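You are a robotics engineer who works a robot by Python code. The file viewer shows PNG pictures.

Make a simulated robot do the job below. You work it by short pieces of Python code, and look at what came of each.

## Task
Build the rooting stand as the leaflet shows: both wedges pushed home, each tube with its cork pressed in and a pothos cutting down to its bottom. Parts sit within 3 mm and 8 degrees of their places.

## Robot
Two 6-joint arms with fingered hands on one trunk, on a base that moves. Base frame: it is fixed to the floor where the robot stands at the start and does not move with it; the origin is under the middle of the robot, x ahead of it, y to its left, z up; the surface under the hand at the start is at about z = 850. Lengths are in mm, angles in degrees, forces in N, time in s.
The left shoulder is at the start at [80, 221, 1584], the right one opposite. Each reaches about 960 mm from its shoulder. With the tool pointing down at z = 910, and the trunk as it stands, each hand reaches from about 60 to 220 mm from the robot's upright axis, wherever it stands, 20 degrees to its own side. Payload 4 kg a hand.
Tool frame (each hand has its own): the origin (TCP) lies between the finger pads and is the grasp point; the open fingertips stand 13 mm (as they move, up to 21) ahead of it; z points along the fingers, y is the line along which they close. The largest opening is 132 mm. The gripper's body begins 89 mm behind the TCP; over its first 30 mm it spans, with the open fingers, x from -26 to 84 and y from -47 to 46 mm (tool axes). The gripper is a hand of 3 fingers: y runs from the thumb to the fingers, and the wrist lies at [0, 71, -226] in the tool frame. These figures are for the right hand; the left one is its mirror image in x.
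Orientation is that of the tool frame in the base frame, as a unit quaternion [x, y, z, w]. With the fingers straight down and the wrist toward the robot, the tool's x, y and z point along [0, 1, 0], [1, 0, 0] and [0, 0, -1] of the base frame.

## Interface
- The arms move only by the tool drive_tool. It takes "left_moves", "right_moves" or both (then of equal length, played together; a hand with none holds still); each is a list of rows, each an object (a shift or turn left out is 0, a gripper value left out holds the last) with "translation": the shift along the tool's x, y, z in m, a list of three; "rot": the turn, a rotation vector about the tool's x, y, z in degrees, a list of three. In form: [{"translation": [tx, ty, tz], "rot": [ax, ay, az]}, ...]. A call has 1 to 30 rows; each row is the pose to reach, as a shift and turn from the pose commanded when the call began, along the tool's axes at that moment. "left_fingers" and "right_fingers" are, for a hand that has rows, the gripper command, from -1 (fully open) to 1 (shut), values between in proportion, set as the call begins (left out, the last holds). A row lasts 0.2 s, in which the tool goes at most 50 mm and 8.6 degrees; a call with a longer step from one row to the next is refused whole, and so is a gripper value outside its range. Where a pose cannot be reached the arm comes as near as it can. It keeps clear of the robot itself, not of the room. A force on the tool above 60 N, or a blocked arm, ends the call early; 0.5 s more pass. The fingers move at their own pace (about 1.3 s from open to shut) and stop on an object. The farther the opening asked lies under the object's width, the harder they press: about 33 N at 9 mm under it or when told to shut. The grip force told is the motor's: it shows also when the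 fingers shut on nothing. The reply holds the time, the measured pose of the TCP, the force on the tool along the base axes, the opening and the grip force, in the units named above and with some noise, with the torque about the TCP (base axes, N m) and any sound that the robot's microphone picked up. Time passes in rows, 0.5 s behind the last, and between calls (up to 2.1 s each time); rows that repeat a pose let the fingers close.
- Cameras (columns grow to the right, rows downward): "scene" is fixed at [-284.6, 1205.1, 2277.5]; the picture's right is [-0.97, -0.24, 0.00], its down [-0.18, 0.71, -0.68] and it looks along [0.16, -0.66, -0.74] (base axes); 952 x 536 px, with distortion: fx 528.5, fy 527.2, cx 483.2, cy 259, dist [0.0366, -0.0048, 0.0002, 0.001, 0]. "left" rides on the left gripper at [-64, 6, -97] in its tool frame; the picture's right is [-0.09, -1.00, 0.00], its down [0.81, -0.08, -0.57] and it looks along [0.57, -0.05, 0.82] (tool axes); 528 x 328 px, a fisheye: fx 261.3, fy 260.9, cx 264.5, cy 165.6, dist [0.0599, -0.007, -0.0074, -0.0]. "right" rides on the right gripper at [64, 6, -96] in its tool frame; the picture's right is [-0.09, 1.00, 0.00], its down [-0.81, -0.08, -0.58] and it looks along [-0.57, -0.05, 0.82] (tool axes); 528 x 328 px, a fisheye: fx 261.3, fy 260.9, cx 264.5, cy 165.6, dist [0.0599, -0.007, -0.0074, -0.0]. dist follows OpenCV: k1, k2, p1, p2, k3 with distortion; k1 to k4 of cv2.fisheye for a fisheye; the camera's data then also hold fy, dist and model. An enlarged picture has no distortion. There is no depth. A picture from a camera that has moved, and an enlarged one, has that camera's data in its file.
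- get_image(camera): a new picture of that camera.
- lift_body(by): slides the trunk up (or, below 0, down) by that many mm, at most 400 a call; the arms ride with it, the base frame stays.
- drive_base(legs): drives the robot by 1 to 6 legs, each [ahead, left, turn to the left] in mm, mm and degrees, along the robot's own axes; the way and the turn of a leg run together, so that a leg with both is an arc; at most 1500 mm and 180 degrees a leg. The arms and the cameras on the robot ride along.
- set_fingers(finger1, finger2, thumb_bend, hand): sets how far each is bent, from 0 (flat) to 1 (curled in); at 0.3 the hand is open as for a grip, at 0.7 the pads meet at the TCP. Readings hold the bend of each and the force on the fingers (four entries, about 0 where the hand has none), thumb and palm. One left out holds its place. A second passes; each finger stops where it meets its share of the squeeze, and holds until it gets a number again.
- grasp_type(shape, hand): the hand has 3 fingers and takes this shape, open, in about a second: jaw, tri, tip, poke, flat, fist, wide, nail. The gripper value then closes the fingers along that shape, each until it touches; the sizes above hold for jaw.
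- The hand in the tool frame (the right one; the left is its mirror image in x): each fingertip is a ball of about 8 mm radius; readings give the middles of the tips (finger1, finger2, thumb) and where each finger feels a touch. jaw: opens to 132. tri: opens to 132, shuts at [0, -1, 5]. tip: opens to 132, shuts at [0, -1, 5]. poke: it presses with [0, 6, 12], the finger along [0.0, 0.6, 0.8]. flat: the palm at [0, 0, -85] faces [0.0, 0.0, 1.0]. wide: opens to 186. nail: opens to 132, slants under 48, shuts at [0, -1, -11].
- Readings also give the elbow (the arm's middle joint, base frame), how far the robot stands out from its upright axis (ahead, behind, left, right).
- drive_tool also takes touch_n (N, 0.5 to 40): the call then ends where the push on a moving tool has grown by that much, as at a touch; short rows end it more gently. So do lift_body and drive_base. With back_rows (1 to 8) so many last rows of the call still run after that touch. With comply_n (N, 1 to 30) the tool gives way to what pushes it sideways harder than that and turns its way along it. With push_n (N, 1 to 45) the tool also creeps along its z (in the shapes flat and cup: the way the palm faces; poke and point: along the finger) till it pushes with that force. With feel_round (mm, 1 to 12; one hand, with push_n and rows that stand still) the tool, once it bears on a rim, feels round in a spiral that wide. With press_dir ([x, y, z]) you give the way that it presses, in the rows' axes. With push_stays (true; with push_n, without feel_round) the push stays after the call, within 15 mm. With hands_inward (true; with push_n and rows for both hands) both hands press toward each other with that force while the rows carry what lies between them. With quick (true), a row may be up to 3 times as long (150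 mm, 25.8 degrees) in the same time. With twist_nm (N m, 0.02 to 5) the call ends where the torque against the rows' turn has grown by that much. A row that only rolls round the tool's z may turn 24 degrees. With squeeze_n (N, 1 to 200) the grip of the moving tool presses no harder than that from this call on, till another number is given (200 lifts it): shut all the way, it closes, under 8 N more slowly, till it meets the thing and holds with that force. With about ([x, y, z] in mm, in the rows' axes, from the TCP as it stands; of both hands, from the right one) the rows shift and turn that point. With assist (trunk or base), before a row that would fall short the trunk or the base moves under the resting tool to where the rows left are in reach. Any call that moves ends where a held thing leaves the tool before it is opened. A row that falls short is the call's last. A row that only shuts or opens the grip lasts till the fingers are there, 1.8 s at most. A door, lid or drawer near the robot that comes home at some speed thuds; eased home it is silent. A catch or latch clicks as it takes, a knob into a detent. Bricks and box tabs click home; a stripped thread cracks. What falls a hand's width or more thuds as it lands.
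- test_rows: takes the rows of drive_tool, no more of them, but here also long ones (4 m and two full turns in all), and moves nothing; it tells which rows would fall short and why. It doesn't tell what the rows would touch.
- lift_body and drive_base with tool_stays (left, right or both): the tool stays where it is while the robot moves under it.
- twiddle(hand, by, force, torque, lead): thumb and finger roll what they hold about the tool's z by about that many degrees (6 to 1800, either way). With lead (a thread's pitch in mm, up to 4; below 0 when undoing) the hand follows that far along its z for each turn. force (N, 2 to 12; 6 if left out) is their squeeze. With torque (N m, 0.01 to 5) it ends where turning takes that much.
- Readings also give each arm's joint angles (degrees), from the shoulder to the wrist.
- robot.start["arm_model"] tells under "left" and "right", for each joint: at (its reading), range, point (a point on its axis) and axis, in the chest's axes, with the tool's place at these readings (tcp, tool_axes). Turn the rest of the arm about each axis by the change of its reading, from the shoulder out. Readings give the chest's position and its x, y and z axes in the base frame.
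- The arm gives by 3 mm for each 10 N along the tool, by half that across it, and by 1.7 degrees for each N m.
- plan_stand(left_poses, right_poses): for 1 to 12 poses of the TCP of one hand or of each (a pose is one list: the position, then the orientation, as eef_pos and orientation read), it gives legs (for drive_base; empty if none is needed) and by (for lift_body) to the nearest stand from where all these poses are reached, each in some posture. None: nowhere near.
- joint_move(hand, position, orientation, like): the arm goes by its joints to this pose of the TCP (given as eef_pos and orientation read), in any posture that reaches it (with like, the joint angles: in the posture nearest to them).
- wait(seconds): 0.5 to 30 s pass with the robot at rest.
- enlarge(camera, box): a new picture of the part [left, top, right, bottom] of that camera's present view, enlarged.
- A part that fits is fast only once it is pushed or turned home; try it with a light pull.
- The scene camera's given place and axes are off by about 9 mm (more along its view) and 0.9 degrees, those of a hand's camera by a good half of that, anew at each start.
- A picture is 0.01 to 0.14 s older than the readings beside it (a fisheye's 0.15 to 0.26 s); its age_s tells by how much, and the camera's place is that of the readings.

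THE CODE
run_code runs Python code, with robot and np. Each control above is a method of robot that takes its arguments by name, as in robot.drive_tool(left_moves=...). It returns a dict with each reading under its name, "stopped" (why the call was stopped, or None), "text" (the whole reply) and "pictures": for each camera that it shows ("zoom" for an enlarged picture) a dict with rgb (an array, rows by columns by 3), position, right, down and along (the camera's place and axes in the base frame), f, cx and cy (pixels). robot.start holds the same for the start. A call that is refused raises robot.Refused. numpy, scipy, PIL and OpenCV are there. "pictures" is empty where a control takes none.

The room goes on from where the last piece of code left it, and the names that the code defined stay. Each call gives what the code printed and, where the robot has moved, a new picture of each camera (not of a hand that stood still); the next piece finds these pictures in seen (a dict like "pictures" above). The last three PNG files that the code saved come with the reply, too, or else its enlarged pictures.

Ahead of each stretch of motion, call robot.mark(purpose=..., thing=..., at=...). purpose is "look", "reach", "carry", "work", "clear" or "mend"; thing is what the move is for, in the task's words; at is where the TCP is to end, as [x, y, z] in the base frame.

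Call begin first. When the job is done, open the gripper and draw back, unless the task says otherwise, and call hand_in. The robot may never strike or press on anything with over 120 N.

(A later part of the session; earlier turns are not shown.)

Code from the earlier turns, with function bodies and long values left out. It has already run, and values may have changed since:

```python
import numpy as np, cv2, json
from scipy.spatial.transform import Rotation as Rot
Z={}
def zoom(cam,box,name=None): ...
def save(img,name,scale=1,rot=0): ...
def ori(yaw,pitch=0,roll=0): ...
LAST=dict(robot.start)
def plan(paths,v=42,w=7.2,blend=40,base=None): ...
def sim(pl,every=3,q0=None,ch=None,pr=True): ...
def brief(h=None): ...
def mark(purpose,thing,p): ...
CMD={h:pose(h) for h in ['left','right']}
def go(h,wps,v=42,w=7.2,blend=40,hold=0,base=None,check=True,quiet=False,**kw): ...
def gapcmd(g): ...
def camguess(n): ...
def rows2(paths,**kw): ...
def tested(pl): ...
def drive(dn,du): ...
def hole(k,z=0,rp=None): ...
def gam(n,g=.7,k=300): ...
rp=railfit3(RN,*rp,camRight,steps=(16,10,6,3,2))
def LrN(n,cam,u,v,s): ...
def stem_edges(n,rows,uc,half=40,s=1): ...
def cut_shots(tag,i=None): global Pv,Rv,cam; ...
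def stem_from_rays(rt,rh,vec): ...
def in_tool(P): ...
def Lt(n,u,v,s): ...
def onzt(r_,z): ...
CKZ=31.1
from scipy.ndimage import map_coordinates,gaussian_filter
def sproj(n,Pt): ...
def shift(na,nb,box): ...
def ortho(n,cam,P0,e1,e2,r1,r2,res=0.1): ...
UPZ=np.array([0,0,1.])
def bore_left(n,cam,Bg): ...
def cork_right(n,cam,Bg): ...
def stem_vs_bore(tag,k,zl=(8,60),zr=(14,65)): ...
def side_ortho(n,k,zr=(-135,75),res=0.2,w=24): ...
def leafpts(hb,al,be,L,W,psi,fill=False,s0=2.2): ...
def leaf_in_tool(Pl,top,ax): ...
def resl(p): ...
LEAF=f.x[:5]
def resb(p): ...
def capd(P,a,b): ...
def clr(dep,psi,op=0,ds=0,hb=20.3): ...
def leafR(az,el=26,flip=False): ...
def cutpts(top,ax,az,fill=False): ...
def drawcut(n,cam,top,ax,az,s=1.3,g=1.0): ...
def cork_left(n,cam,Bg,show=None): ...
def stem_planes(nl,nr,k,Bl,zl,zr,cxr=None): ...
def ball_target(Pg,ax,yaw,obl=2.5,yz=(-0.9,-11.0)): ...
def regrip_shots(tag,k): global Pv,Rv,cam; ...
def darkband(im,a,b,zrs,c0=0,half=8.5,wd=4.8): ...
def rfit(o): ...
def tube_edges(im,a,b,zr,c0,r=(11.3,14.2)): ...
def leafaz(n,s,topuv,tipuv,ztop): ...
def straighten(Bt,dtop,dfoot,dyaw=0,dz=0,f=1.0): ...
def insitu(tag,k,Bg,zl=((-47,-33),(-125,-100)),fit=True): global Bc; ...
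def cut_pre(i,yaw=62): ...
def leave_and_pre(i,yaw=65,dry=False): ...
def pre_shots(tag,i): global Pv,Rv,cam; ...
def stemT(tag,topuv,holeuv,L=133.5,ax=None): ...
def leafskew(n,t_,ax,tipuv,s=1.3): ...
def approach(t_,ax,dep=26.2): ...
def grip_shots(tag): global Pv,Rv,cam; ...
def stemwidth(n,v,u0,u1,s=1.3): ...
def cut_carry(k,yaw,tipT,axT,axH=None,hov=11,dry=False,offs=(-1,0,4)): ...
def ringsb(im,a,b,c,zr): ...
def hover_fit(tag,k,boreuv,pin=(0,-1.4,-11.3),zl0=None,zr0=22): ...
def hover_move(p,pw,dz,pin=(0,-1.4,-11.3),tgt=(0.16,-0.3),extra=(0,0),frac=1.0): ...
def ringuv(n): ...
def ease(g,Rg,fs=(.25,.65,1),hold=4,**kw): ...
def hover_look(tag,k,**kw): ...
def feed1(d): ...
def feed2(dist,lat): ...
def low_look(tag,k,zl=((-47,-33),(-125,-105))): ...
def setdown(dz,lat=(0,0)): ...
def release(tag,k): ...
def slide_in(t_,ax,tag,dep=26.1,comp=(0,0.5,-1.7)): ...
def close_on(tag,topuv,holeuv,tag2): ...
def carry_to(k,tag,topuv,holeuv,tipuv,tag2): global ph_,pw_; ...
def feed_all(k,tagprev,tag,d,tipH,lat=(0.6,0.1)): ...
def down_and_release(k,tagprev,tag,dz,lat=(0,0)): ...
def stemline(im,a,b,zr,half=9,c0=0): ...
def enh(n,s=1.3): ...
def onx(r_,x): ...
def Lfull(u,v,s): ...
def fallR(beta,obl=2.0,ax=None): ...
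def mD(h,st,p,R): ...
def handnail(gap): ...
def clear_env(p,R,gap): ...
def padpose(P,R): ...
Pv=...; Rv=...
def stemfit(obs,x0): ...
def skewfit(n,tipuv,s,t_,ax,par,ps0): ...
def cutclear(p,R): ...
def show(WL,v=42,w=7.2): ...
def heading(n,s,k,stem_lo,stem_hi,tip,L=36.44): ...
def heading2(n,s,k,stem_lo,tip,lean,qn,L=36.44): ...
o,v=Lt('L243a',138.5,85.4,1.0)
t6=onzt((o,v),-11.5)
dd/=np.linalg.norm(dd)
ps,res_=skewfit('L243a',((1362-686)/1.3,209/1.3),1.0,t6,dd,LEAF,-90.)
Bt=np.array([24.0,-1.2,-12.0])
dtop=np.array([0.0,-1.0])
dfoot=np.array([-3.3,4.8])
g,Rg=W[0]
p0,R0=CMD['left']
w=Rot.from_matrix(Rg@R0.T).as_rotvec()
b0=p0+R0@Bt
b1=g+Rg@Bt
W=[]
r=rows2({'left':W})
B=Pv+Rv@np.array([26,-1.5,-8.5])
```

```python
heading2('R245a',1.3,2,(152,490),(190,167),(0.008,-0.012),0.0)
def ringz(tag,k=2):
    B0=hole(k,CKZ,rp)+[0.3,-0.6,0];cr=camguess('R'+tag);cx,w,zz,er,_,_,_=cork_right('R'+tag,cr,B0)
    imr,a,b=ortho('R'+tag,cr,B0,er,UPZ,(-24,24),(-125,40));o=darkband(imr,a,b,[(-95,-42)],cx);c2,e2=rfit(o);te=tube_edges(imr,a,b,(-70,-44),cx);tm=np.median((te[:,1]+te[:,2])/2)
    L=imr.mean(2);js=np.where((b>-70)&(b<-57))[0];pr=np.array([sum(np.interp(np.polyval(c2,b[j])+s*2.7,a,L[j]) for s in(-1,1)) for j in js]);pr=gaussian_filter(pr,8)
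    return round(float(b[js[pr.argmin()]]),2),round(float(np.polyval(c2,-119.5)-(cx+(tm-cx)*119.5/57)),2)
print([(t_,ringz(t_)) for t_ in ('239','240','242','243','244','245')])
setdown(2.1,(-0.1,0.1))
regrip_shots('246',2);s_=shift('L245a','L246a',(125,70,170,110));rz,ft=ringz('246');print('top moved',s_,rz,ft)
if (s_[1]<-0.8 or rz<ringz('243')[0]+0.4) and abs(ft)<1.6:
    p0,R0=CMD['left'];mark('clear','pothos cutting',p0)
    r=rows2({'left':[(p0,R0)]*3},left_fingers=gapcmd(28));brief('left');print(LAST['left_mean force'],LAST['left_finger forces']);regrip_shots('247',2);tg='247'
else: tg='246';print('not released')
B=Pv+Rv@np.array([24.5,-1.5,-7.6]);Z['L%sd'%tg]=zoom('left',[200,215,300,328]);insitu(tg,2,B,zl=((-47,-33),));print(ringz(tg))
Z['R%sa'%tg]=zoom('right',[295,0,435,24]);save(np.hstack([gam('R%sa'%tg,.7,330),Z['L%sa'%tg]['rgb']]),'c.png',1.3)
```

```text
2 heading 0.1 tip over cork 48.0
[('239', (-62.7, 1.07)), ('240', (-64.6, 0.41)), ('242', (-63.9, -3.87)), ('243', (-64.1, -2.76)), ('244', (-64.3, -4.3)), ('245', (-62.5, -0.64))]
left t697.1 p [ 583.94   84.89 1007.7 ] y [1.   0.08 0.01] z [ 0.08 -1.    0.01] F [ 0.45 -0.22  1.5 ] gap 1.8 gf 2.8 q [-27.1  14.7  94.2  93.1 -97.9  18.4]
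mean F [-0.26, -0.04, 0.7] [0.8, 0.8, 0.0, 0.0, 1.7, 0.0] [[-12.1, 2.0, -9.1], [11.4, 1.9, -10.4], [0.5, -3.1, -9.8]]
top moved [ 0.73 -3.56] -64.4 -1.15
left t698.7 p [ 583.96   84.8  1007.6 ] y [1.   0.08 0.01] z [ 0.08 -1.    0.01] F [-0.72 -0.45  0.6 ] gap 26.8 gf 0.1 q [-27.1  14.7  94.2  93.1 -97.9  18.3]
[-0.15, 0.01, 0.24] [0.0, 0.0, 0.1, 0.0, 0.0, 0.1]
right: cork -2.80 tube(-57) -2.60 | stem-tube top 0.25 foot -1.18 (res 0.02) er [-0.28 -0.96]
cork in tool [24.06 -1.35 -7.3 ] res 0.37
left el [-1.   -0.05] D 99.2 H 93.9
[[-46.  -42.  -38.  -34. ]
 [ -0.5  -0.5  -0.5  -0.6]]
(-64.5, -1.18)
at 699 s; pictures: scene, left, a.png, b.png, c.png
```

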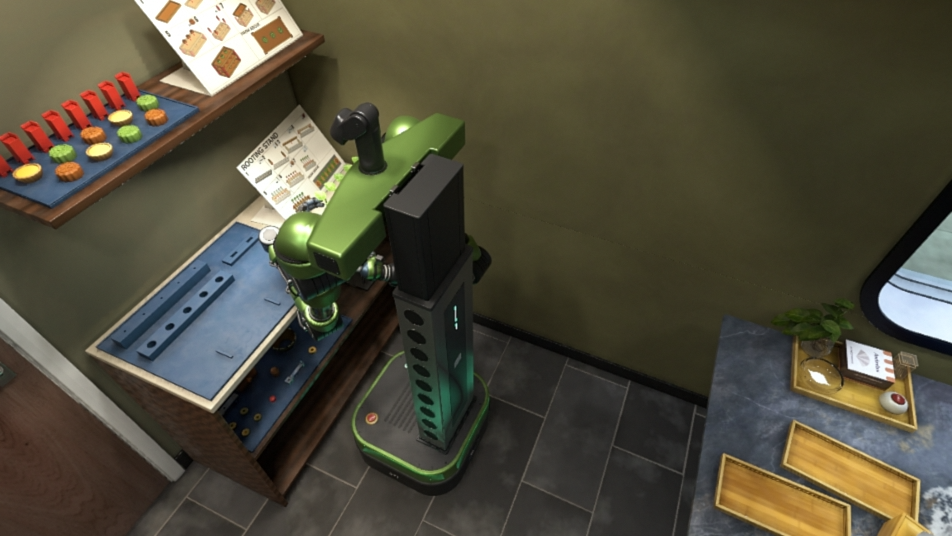

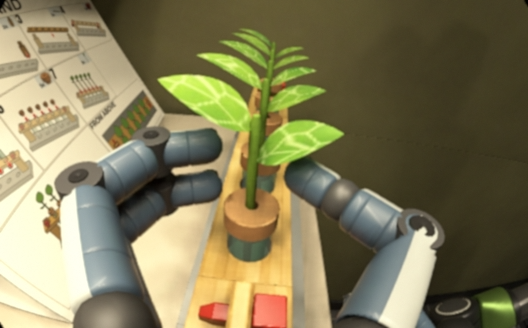

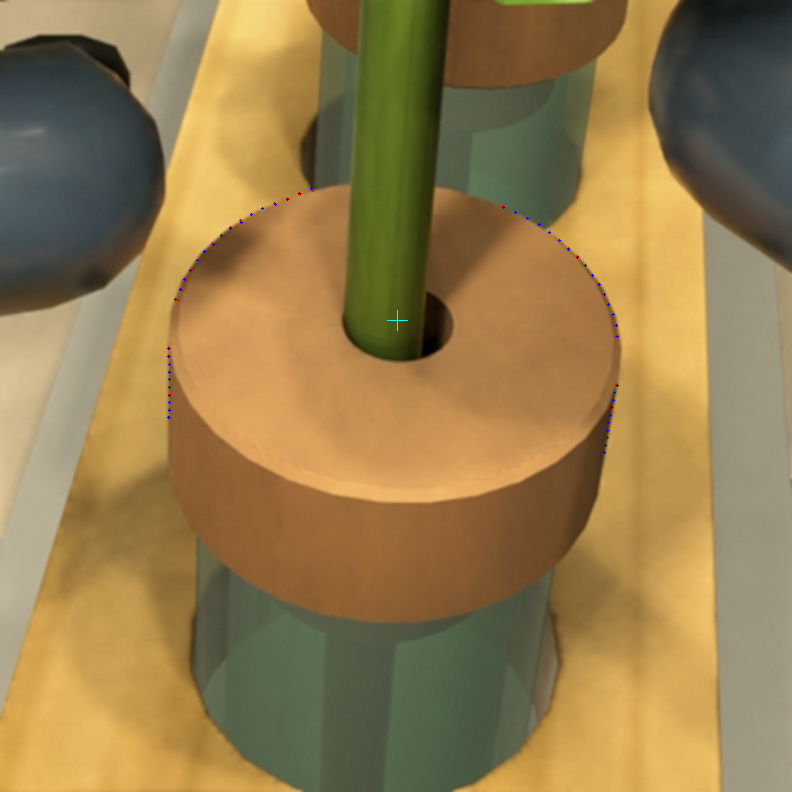

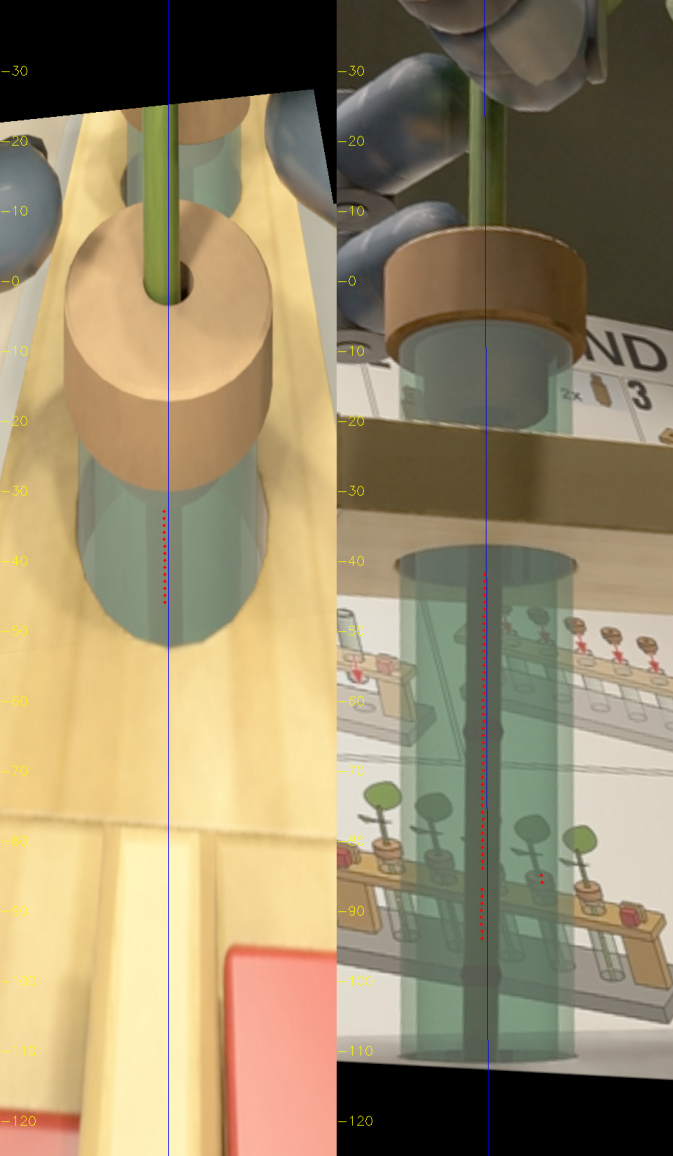

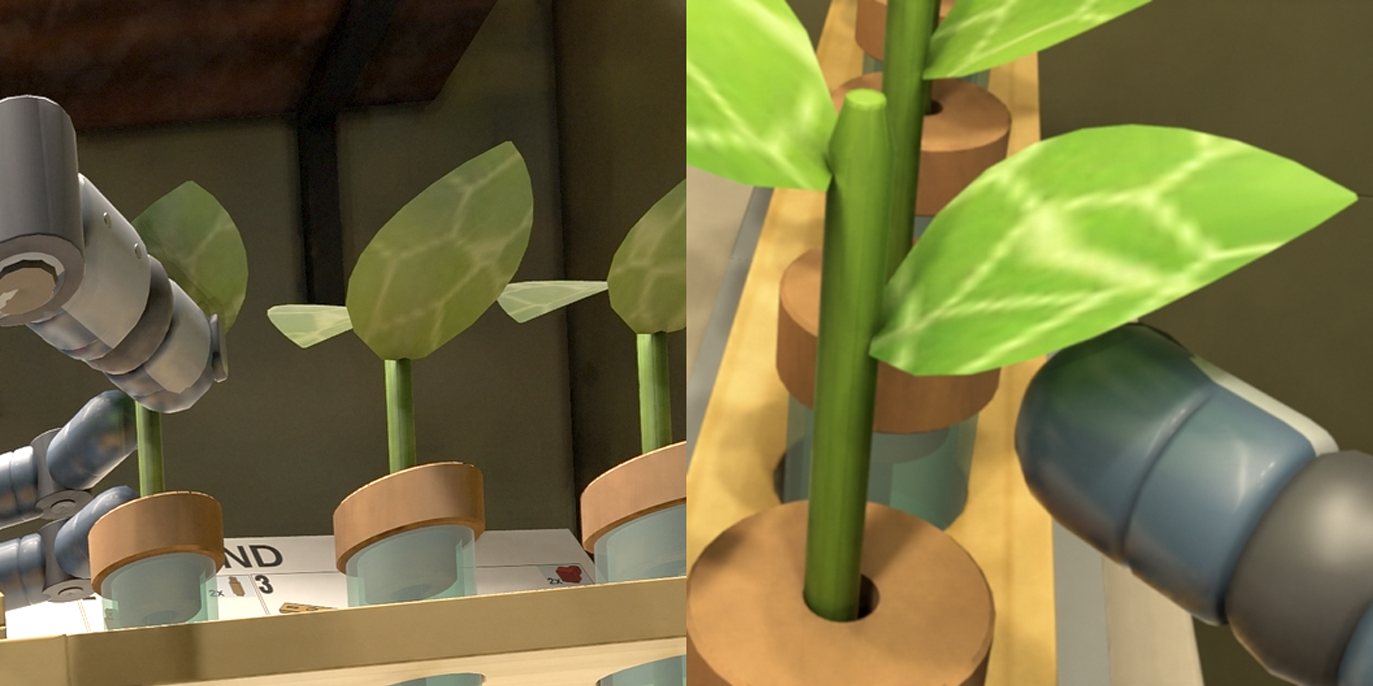

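```python
heading2('R247a',1.3,2,(151,492),(191,181),(0.012,-0.016),1.0)
p0,R0=CMD['left'];z=R0[:,2]
END=np.array([570,215,1065.])
WL=[(p0-z*4+[0,0,1.2],R0,2),(p0-z*40+[0,0,3],R0,8),(p0-z*74+[0,0,22],R0,25),(END,ori(12,88))]
pl=plan({'left':WL},base=CMD);sim(pl,1);assert tested(pl)
mark('clear','pothos cutting',END)
r=go('left',WL,v=32,hold=3,quiet=True);print(r['stopped']);brief('left')
Z['L248']=zoom('left',[160,130,380,328]);save(Z['L248'],'a.png',1.7)
Z['R248']=zoom('right',[240,0,528,230]);save(gam('R248',.7,330),'b.png',1.9)
```

```text
2 heading 0.5 tip over cork 46.4
l 0 [ 582   95 1009] q [-26  14  94  94 -99  18] m15 e0.0 dq1 el [331 470 932] wr [ 635  326 1005]
l 1 [ 580  125 1012] q [ -22   12   97   95 -102   20] m12 e0.0 dq3 el [323 482 927] wr [ 633  355 1008]
l 2 [ 577  156 1029] q [ -19   11  102   97 -105   24] m10 e0.0 dq5 el [316 492 924] wr [ 628  387 1026]
l 3 [ 574  186 1047] q [ -15    8  110   98 -105   30] m10 e0.0 dq7 el [303 502 920] wr [ 611  420 1049]
l 4 [ 571  207 1060] q [ -13    7  115   98 -105   34] m10 e0.0 dq5 el [294 509 918] wr [ 597  442 1066]
l 5 [ 570  215 1065] q [ -12    6  117   98 -105   35] m10 e0.0 dq1 el [292 511 917] wr [ 592  450 1073]
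left rows 6 min margin 10.3 max step 7.5
None
left t701.5 p [ 569.57  217.88 1065.3 ] y [0.98 0.21 0.01] z [ 0.21 -0.98 -0.04] F [-0.02  0.1  -0.1 ] gap 26.8 gf 0.1 q [ -11.5    5.7  118.3   97.9 -104.7   35.9]
at 701 s; pictures: scene, left, a.png, b.png
```

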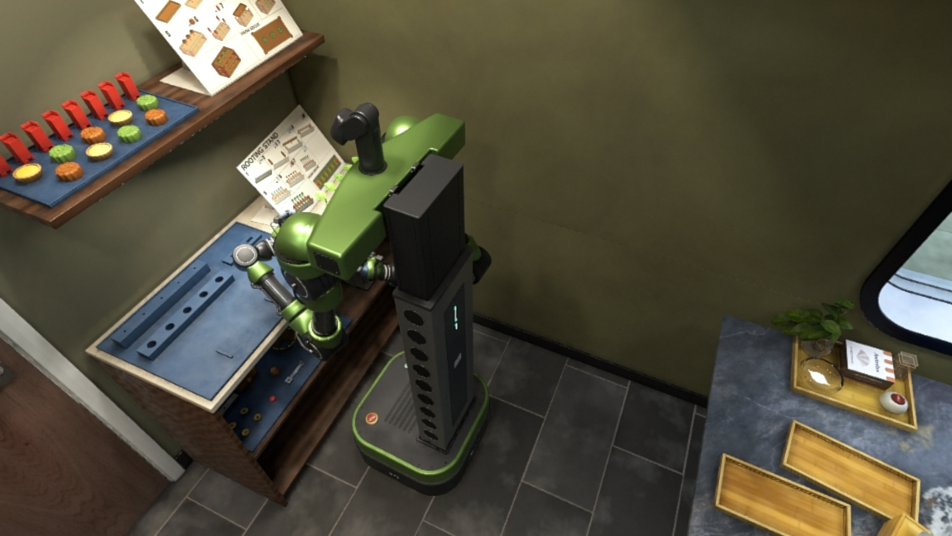

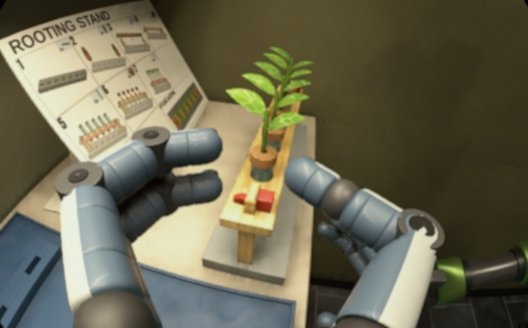

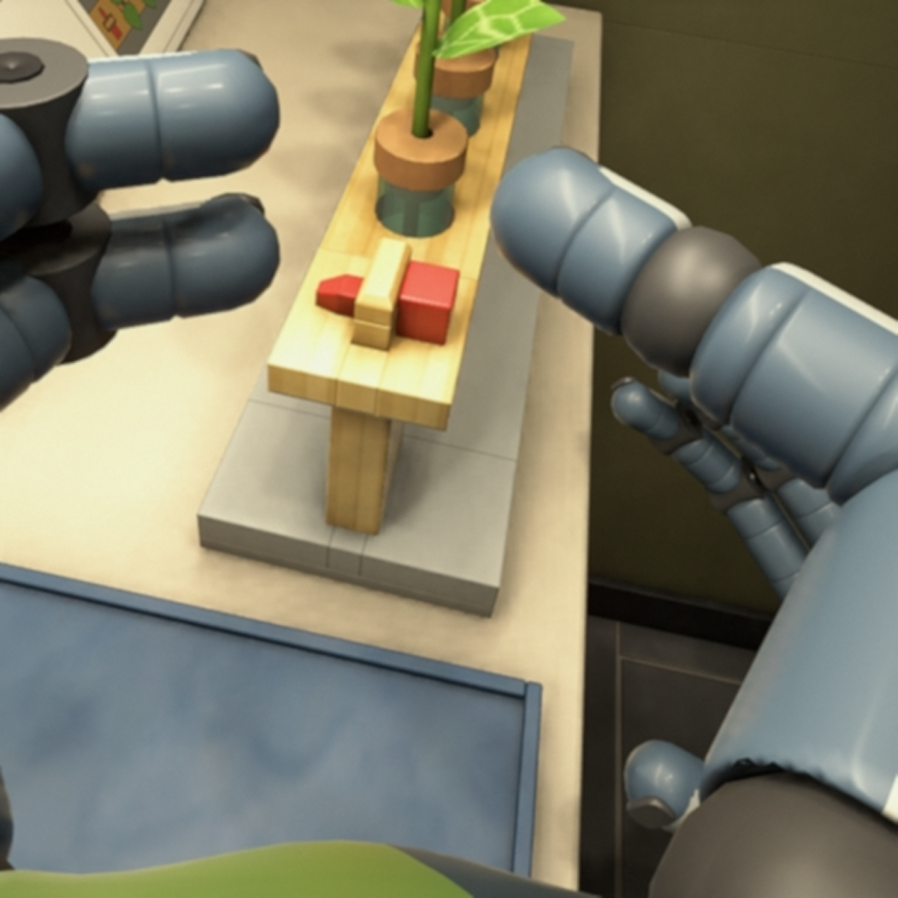

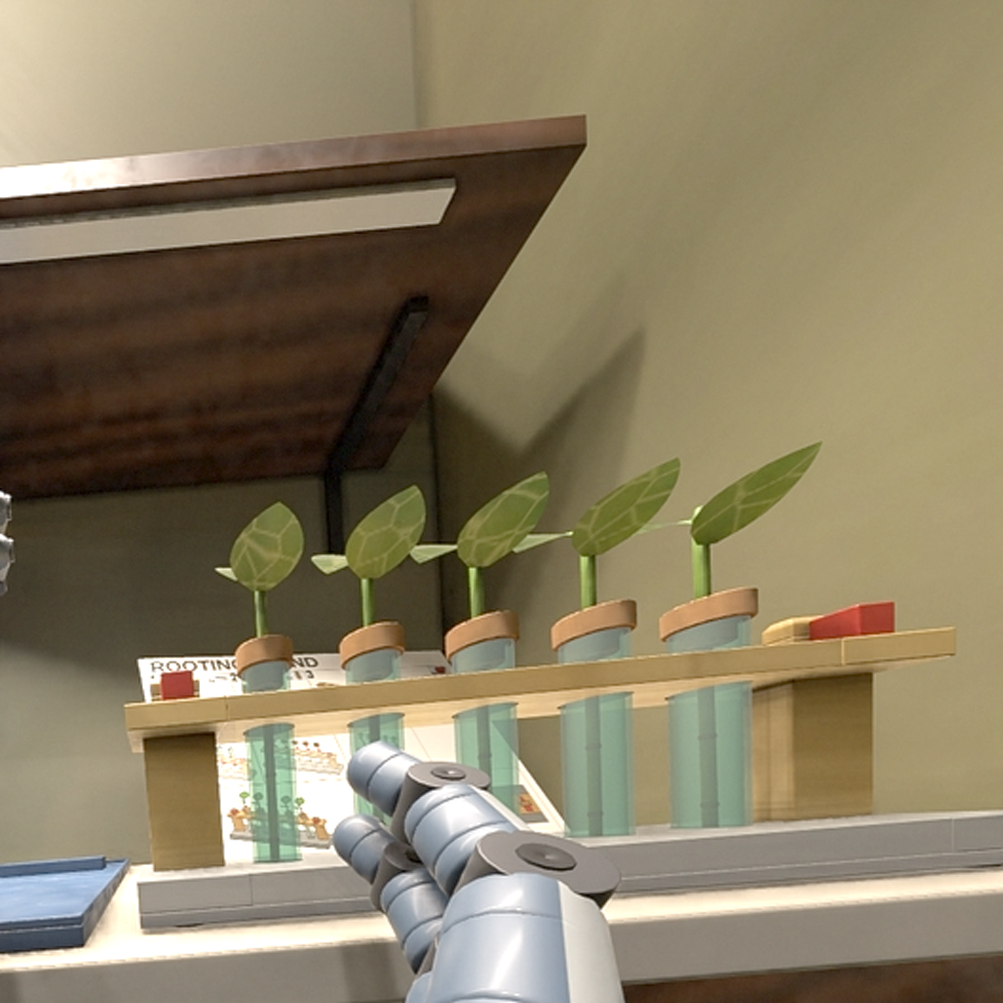

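```python
Z['L249w']=zoom('left',[222,172,286,232]);Z['R249w']=zoom('right',[488,52,528,84]);Z['R249v']=zoom('right',[255,45,315,100])
save(np.hstack([Z['L249w']['rgb'],gam('R249w',.7,330),gam('R249v',.7,330)]),'a.png',1.0)
Z['L249l']=zoom('left',[75,75,215,175]);save(Z['L249l'],'b.png',1.9)
Z['R249t']=zoom('right',[300,20,528,180]);save(gam('R249t',.7,330),'c.png',2.0)
```

```text
at 701 s; pictures: a.png, b.png, c.png
```

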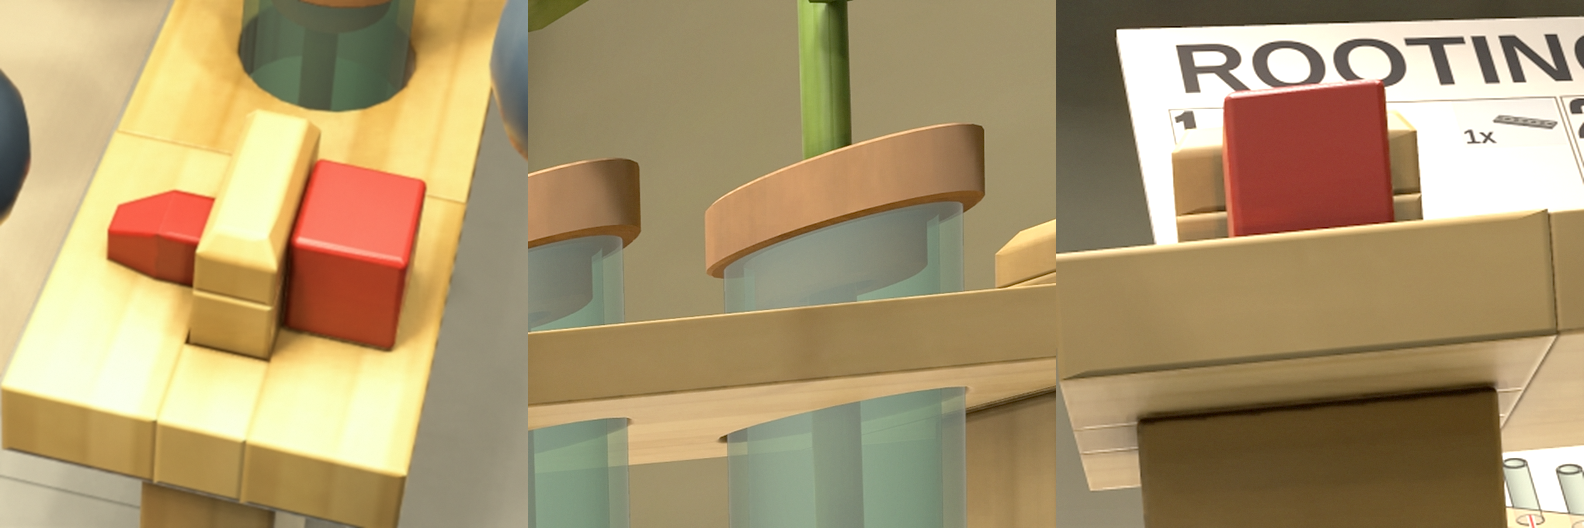

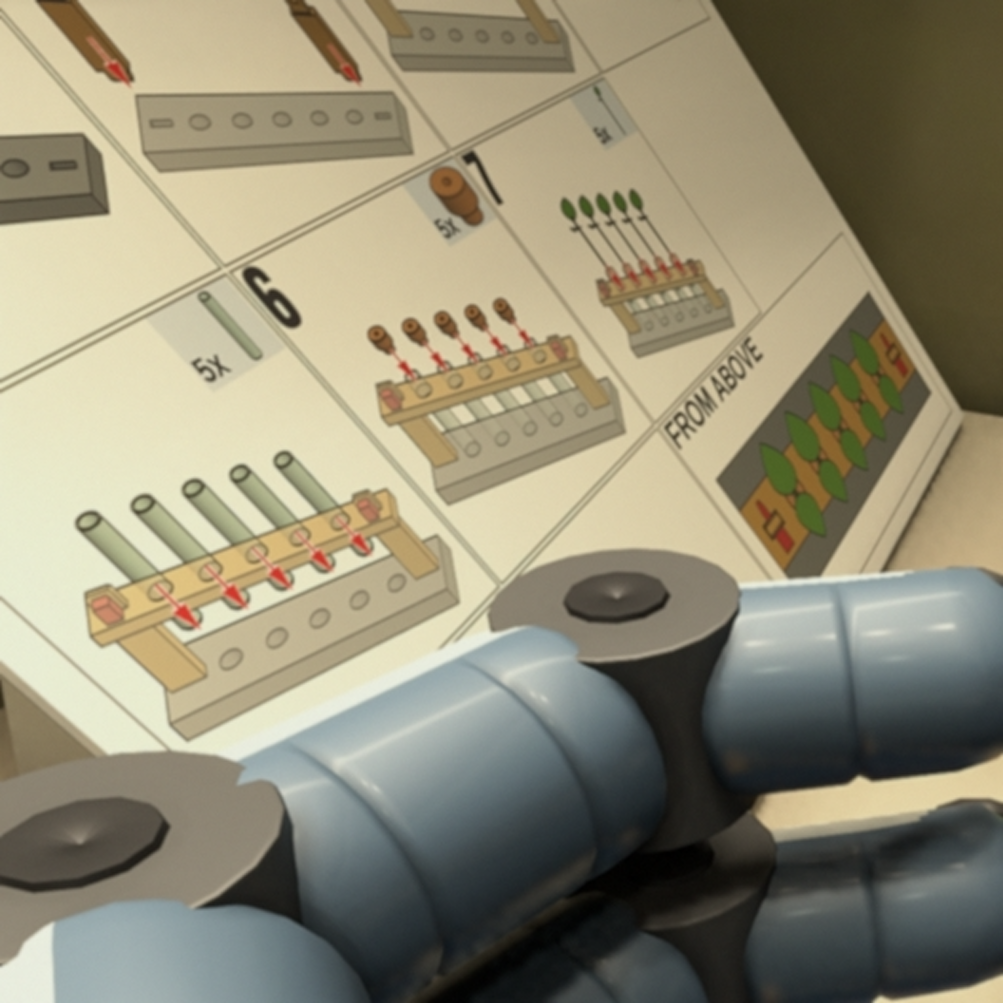

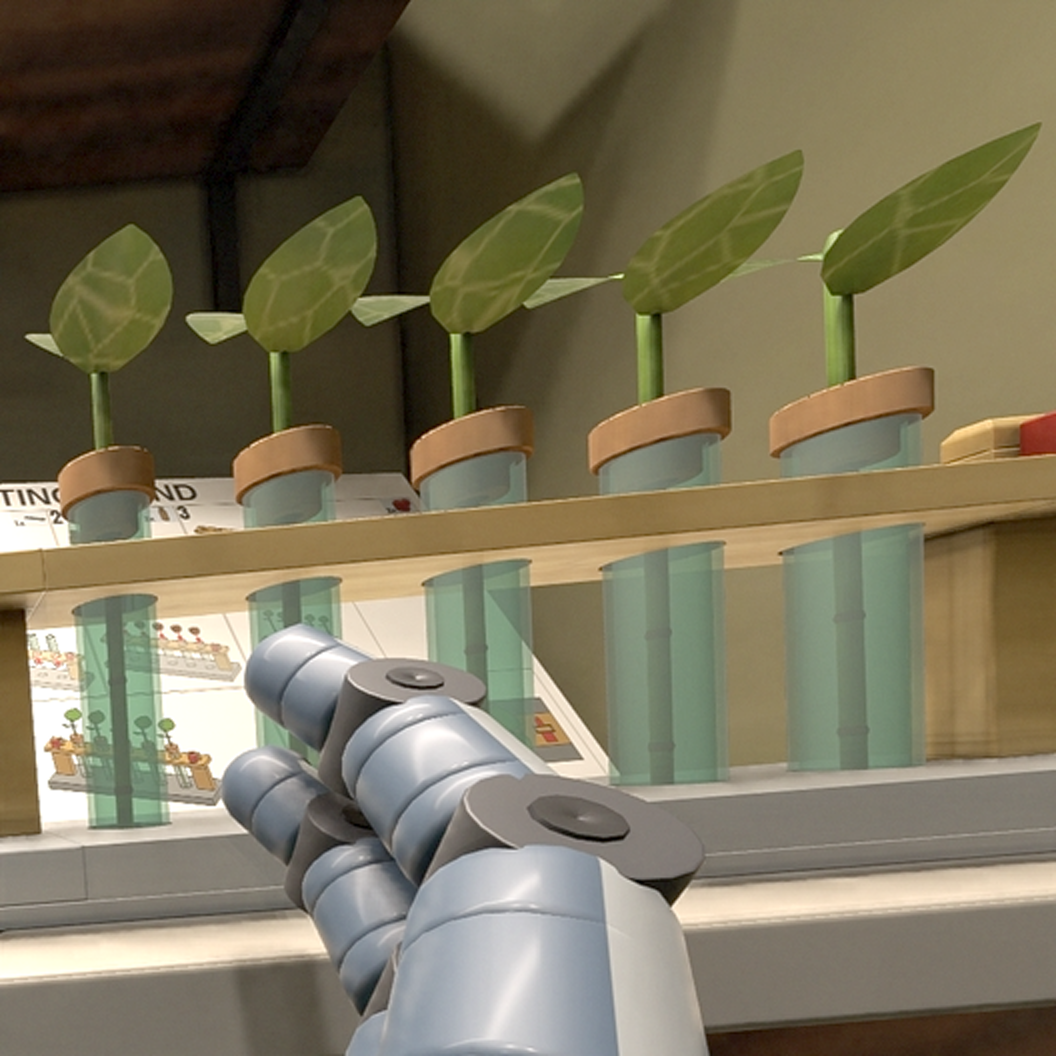

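```python
Z['R250w']=zoom('right',[470,62,528,72]);
Z['R250x']=zoom('right',[400,40,528,110])
save(gam('R250x',.7,330),'a.png',2.0)
Z['L250w']=zoom('left',[268,70,318,130]);save(Z['L250w'],'b.png',1.4)
Z['S250']=zoom('scene',[300,140,400,240]);save(Z['S250'],'c.png',1.0)
print(Z['R250x']['rgb'].shape,Z['R250x']['f'])
```

```text
(528, 528, 3) 495.5
at 701 s; pictures: a.png, b.png, c.png
```

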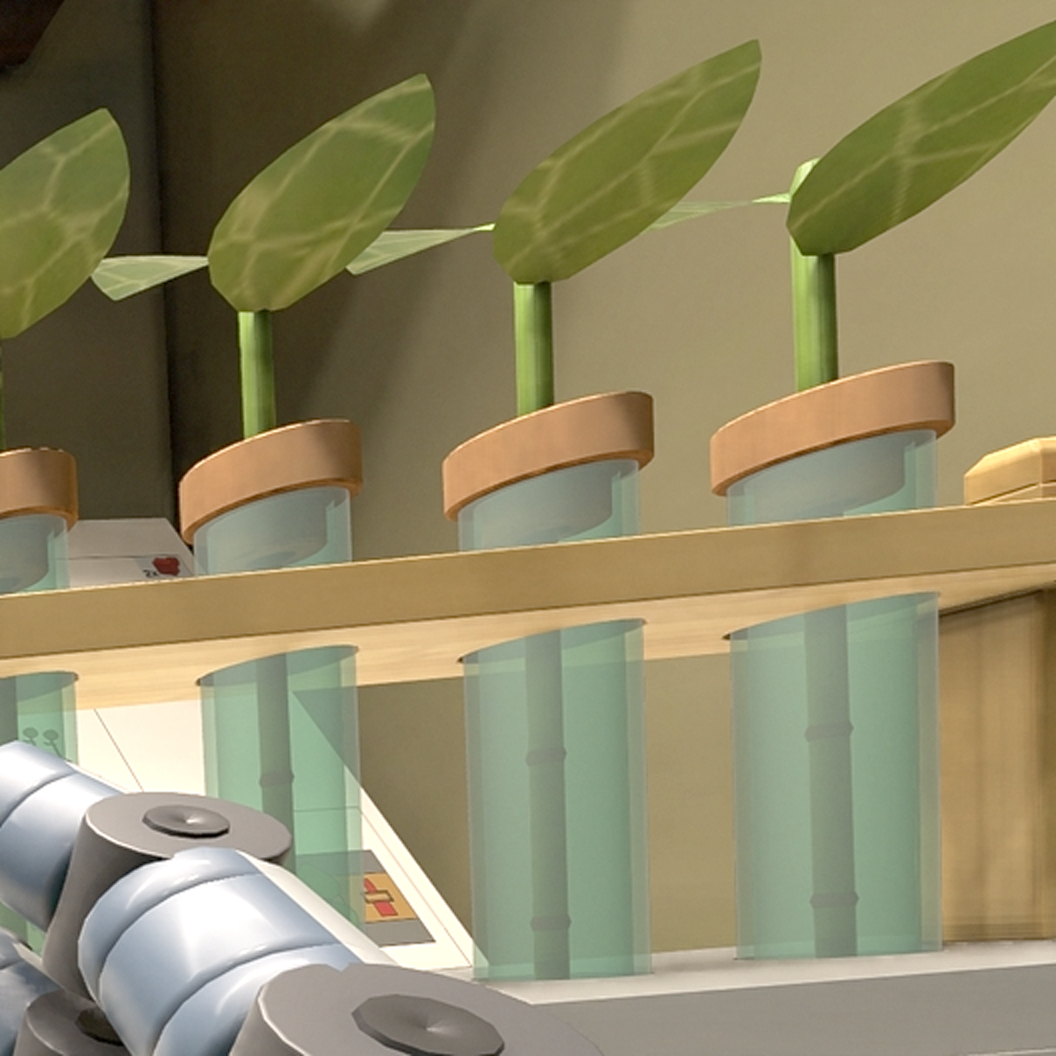

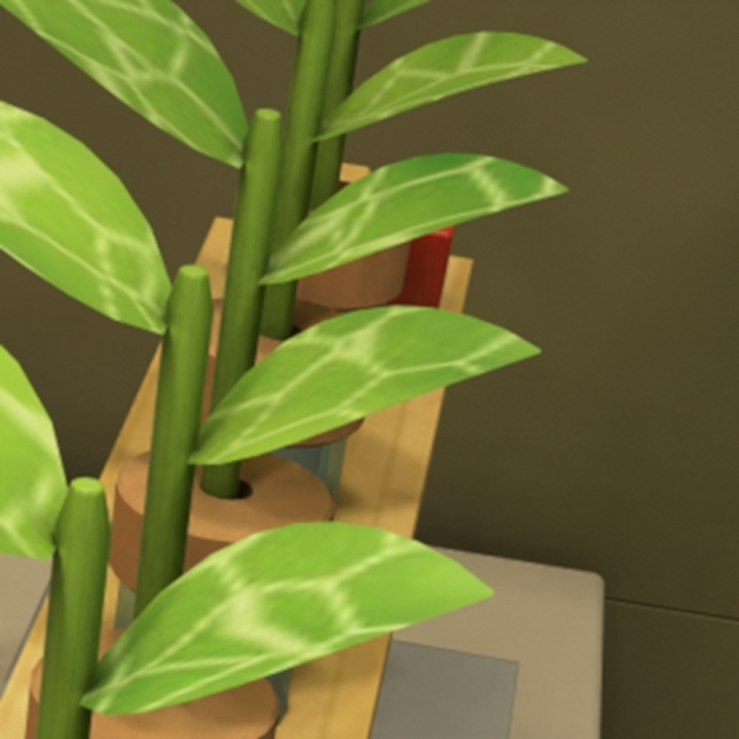

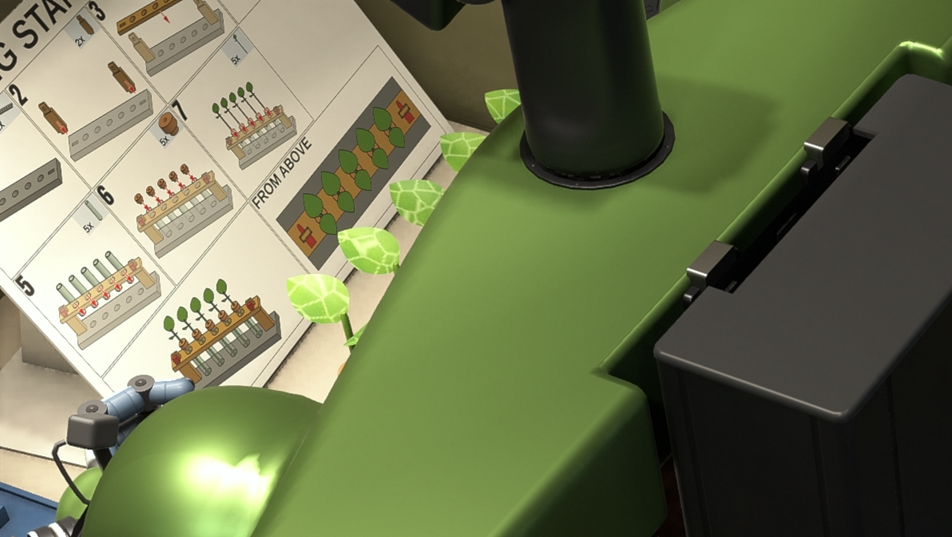

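```python
END2=np.array([545,275,1085.]);WL=[(END2,ori(20,88))]
pl=plan({'left':WL},v=16,w=3,base=CMD);sim(pl,2);assert tested(pl)
mark('clear','rooting stand',END2)
r=go('left',WL,v=16,w=3,fingers=-1,quiet=True);print(r['stopped']);brief('left')
mark('clear','rooting stand',END2-[140,0,0])
r=drive(-140,0);print(r['stopped']);brief()
Z['S251']=zoom('scene',[285,150,405,260]);save(Z['S251'],'a.png',1.3)
```

```text
l 0 [ 568  221 1067] q [ -11    6  118   98 -105   36] m10 e0.0 dq0 el [287 513 916] wr [ 587  456 1075]
l 2 [ 557  247 1076] q [  -7    2  124   99 -104   38] m10 e0.0 dq3 el [265 520 912] wr [ 561  483 1083]
l 4 [ 547  271 1084] q [  -4   -1  129  100 -104   41] m10 e0.0 dq1 el [246 525 910] wr [ 538  507 1092]
l 5 [ 545  275 1085] q [  -3   -1  130  100 -104   41] m10 e0.0 dq0 el [243 525 909] wr [ 534  511 1093]
left rows 6 min margin 10.4 max step 3.1
None
left t703.0 p [ 543.3   276.34 1085.6 ] y [0.94 0.34 0.01] z [ 0.34 -0.94 -0.03] F [0.71 0.55 0.5 ] gap 131.2 gf 0.0 q [  -3.    -1.8  130.9   99.6 -104.3   41. ]
[140.62 308.38   0.  ] [ -0.17 306.92   0.  ] -11.1
None
left t705.1 p [ 405.92  277.71 1085.5 ] y [0.94 0.34 0.01] z [ 0.34 -0.94 -0.03] F [ 0.41 -0.53  0.1 ] gap 131.2 gf 0.1 q [  -3.    -1.8  130.9   99.7 -104.4   41. ]
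right t705.1 p [342.8  155.63 890.2 ] y [ 0. -1. -0.] z [0.84 0.   0.54] F [0.61 0.53 0.2 ] gap 110.4 gf 0.1 q [  1.8 -39.4 100.3 135.1 -69.7 -69.6]
at 705 s; pictures: scene, right, left, a.png
```

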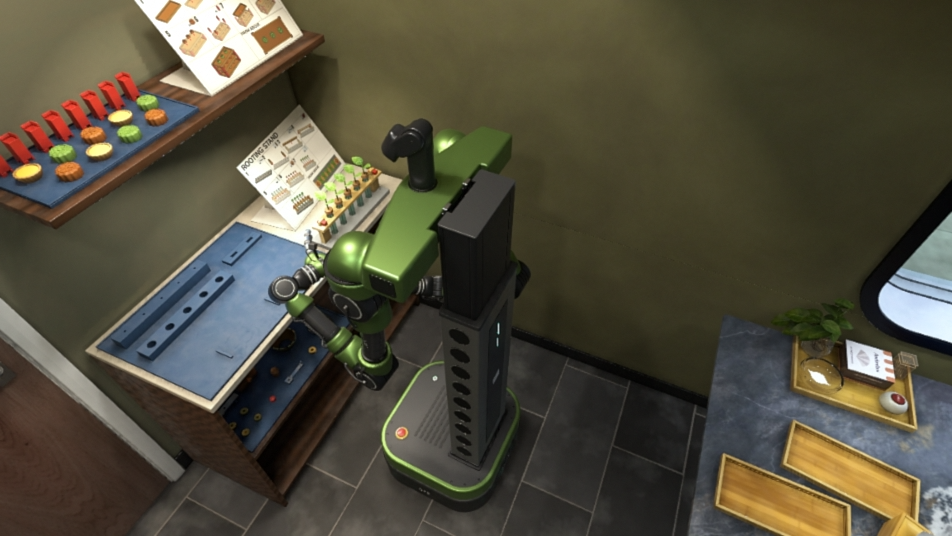

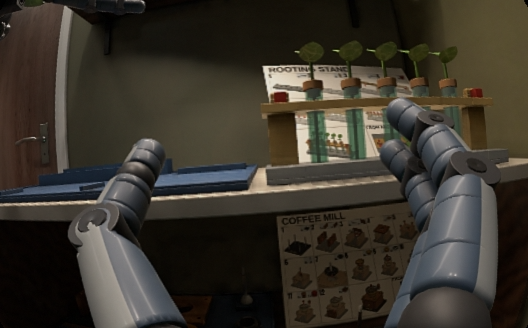

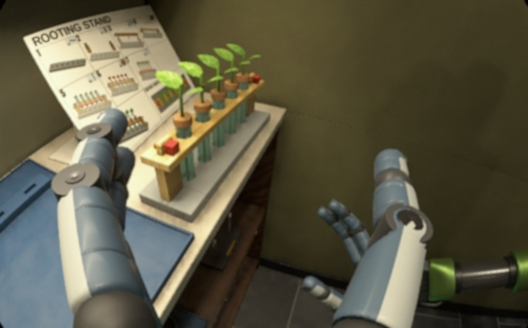

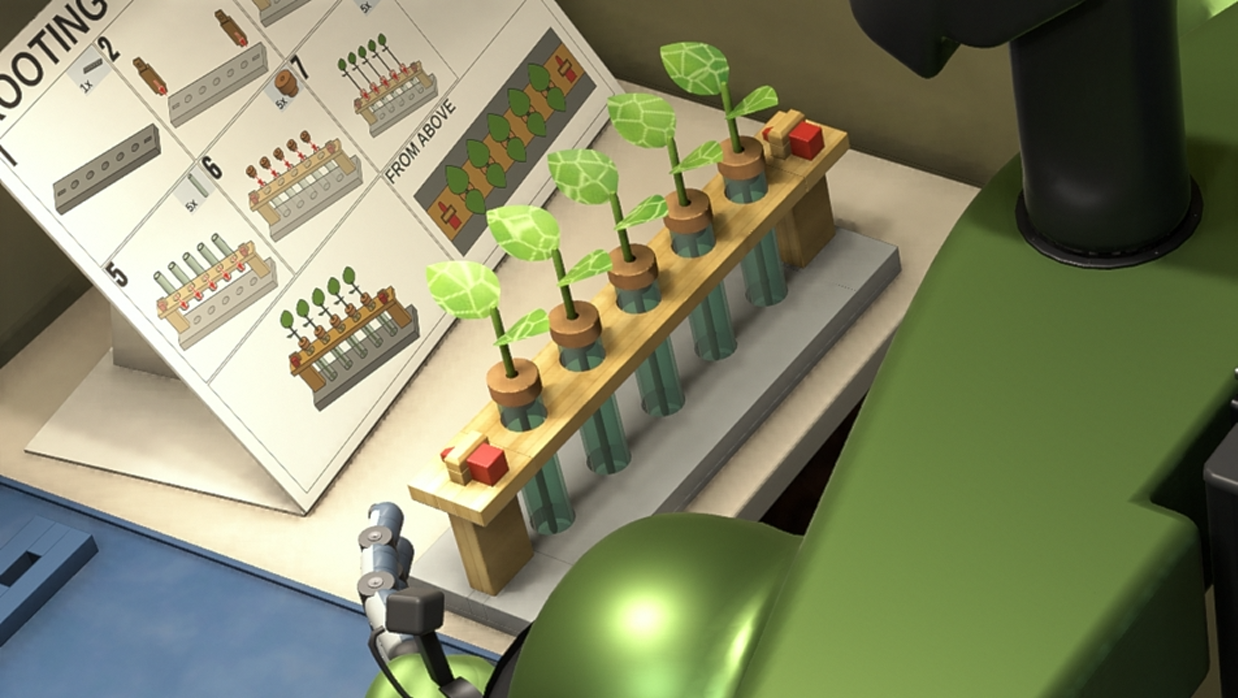

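```python
Z['L252a']=zoom('left',[130,35,290,225]);save(Z['L252a'],'a.png',2.0)
Z['L252b']=zoom('left',[238,64,270,96]);Z['L252c']=zoom('left',[146,126,190,170]);Z['R252b']=zoom('right',[452,72,494,114])
save(np.hstack([Z['L252b']['rgb'],Z['L252c']['rgb'],gam('R252b',.7,330)]),'b.png',1.0)
Z['S252a']=zoom('scene',[358,160,390,184]);Z['S252b']=zoom('scene',[306,211,338,235]);save(np.vstack([Z['S252a']['rgb'],Z['S252b']['rgb']]),'c.png',0.9)
```

```text
at 705 s; pictures: a.png, b.png, c.png
```

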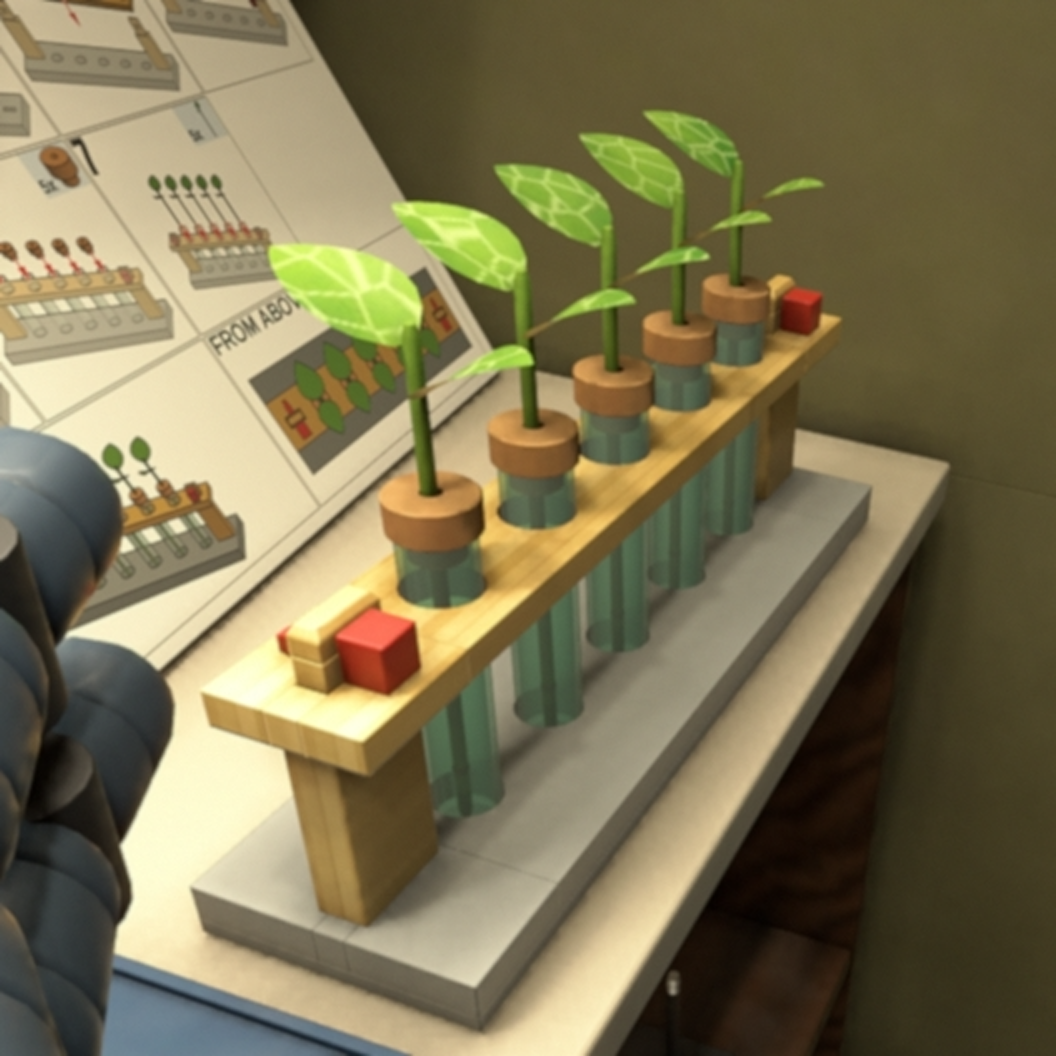

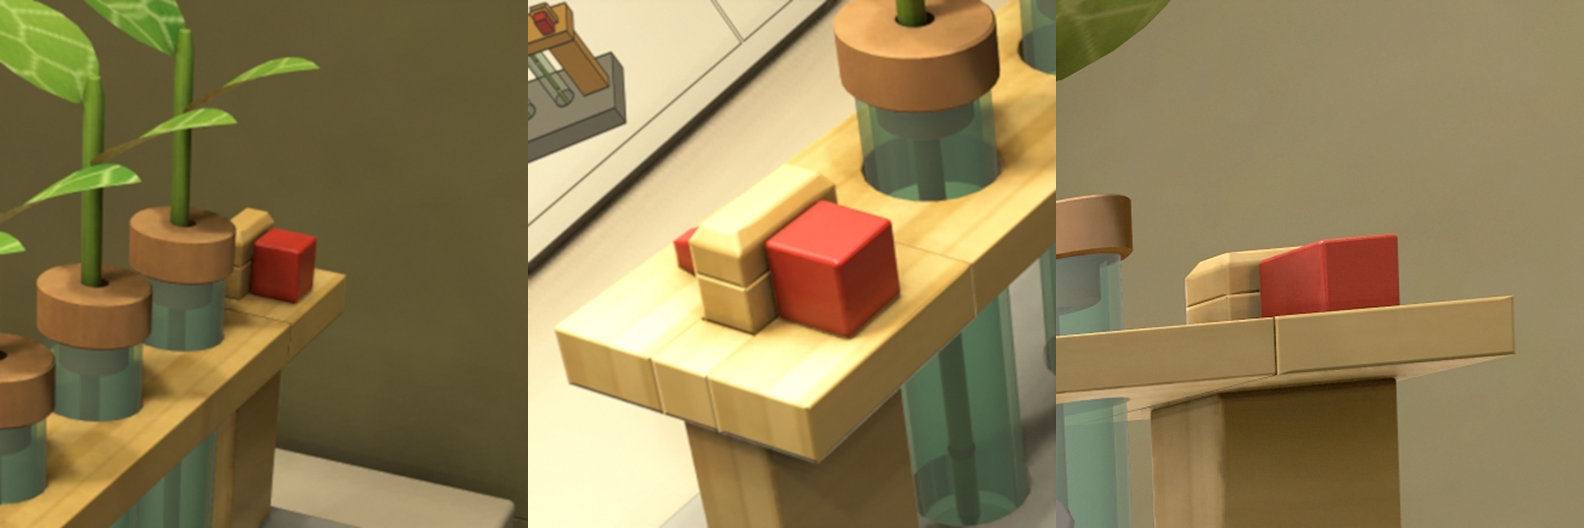

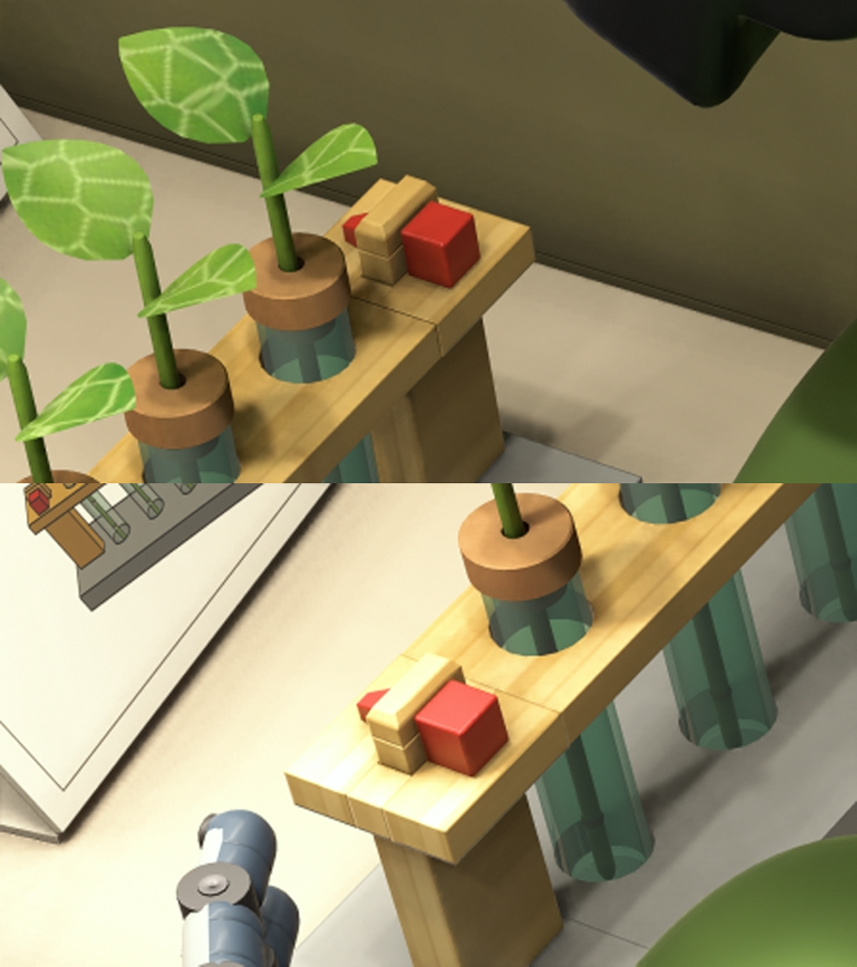

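Request:
hand_in()

```text
Handed in.
```

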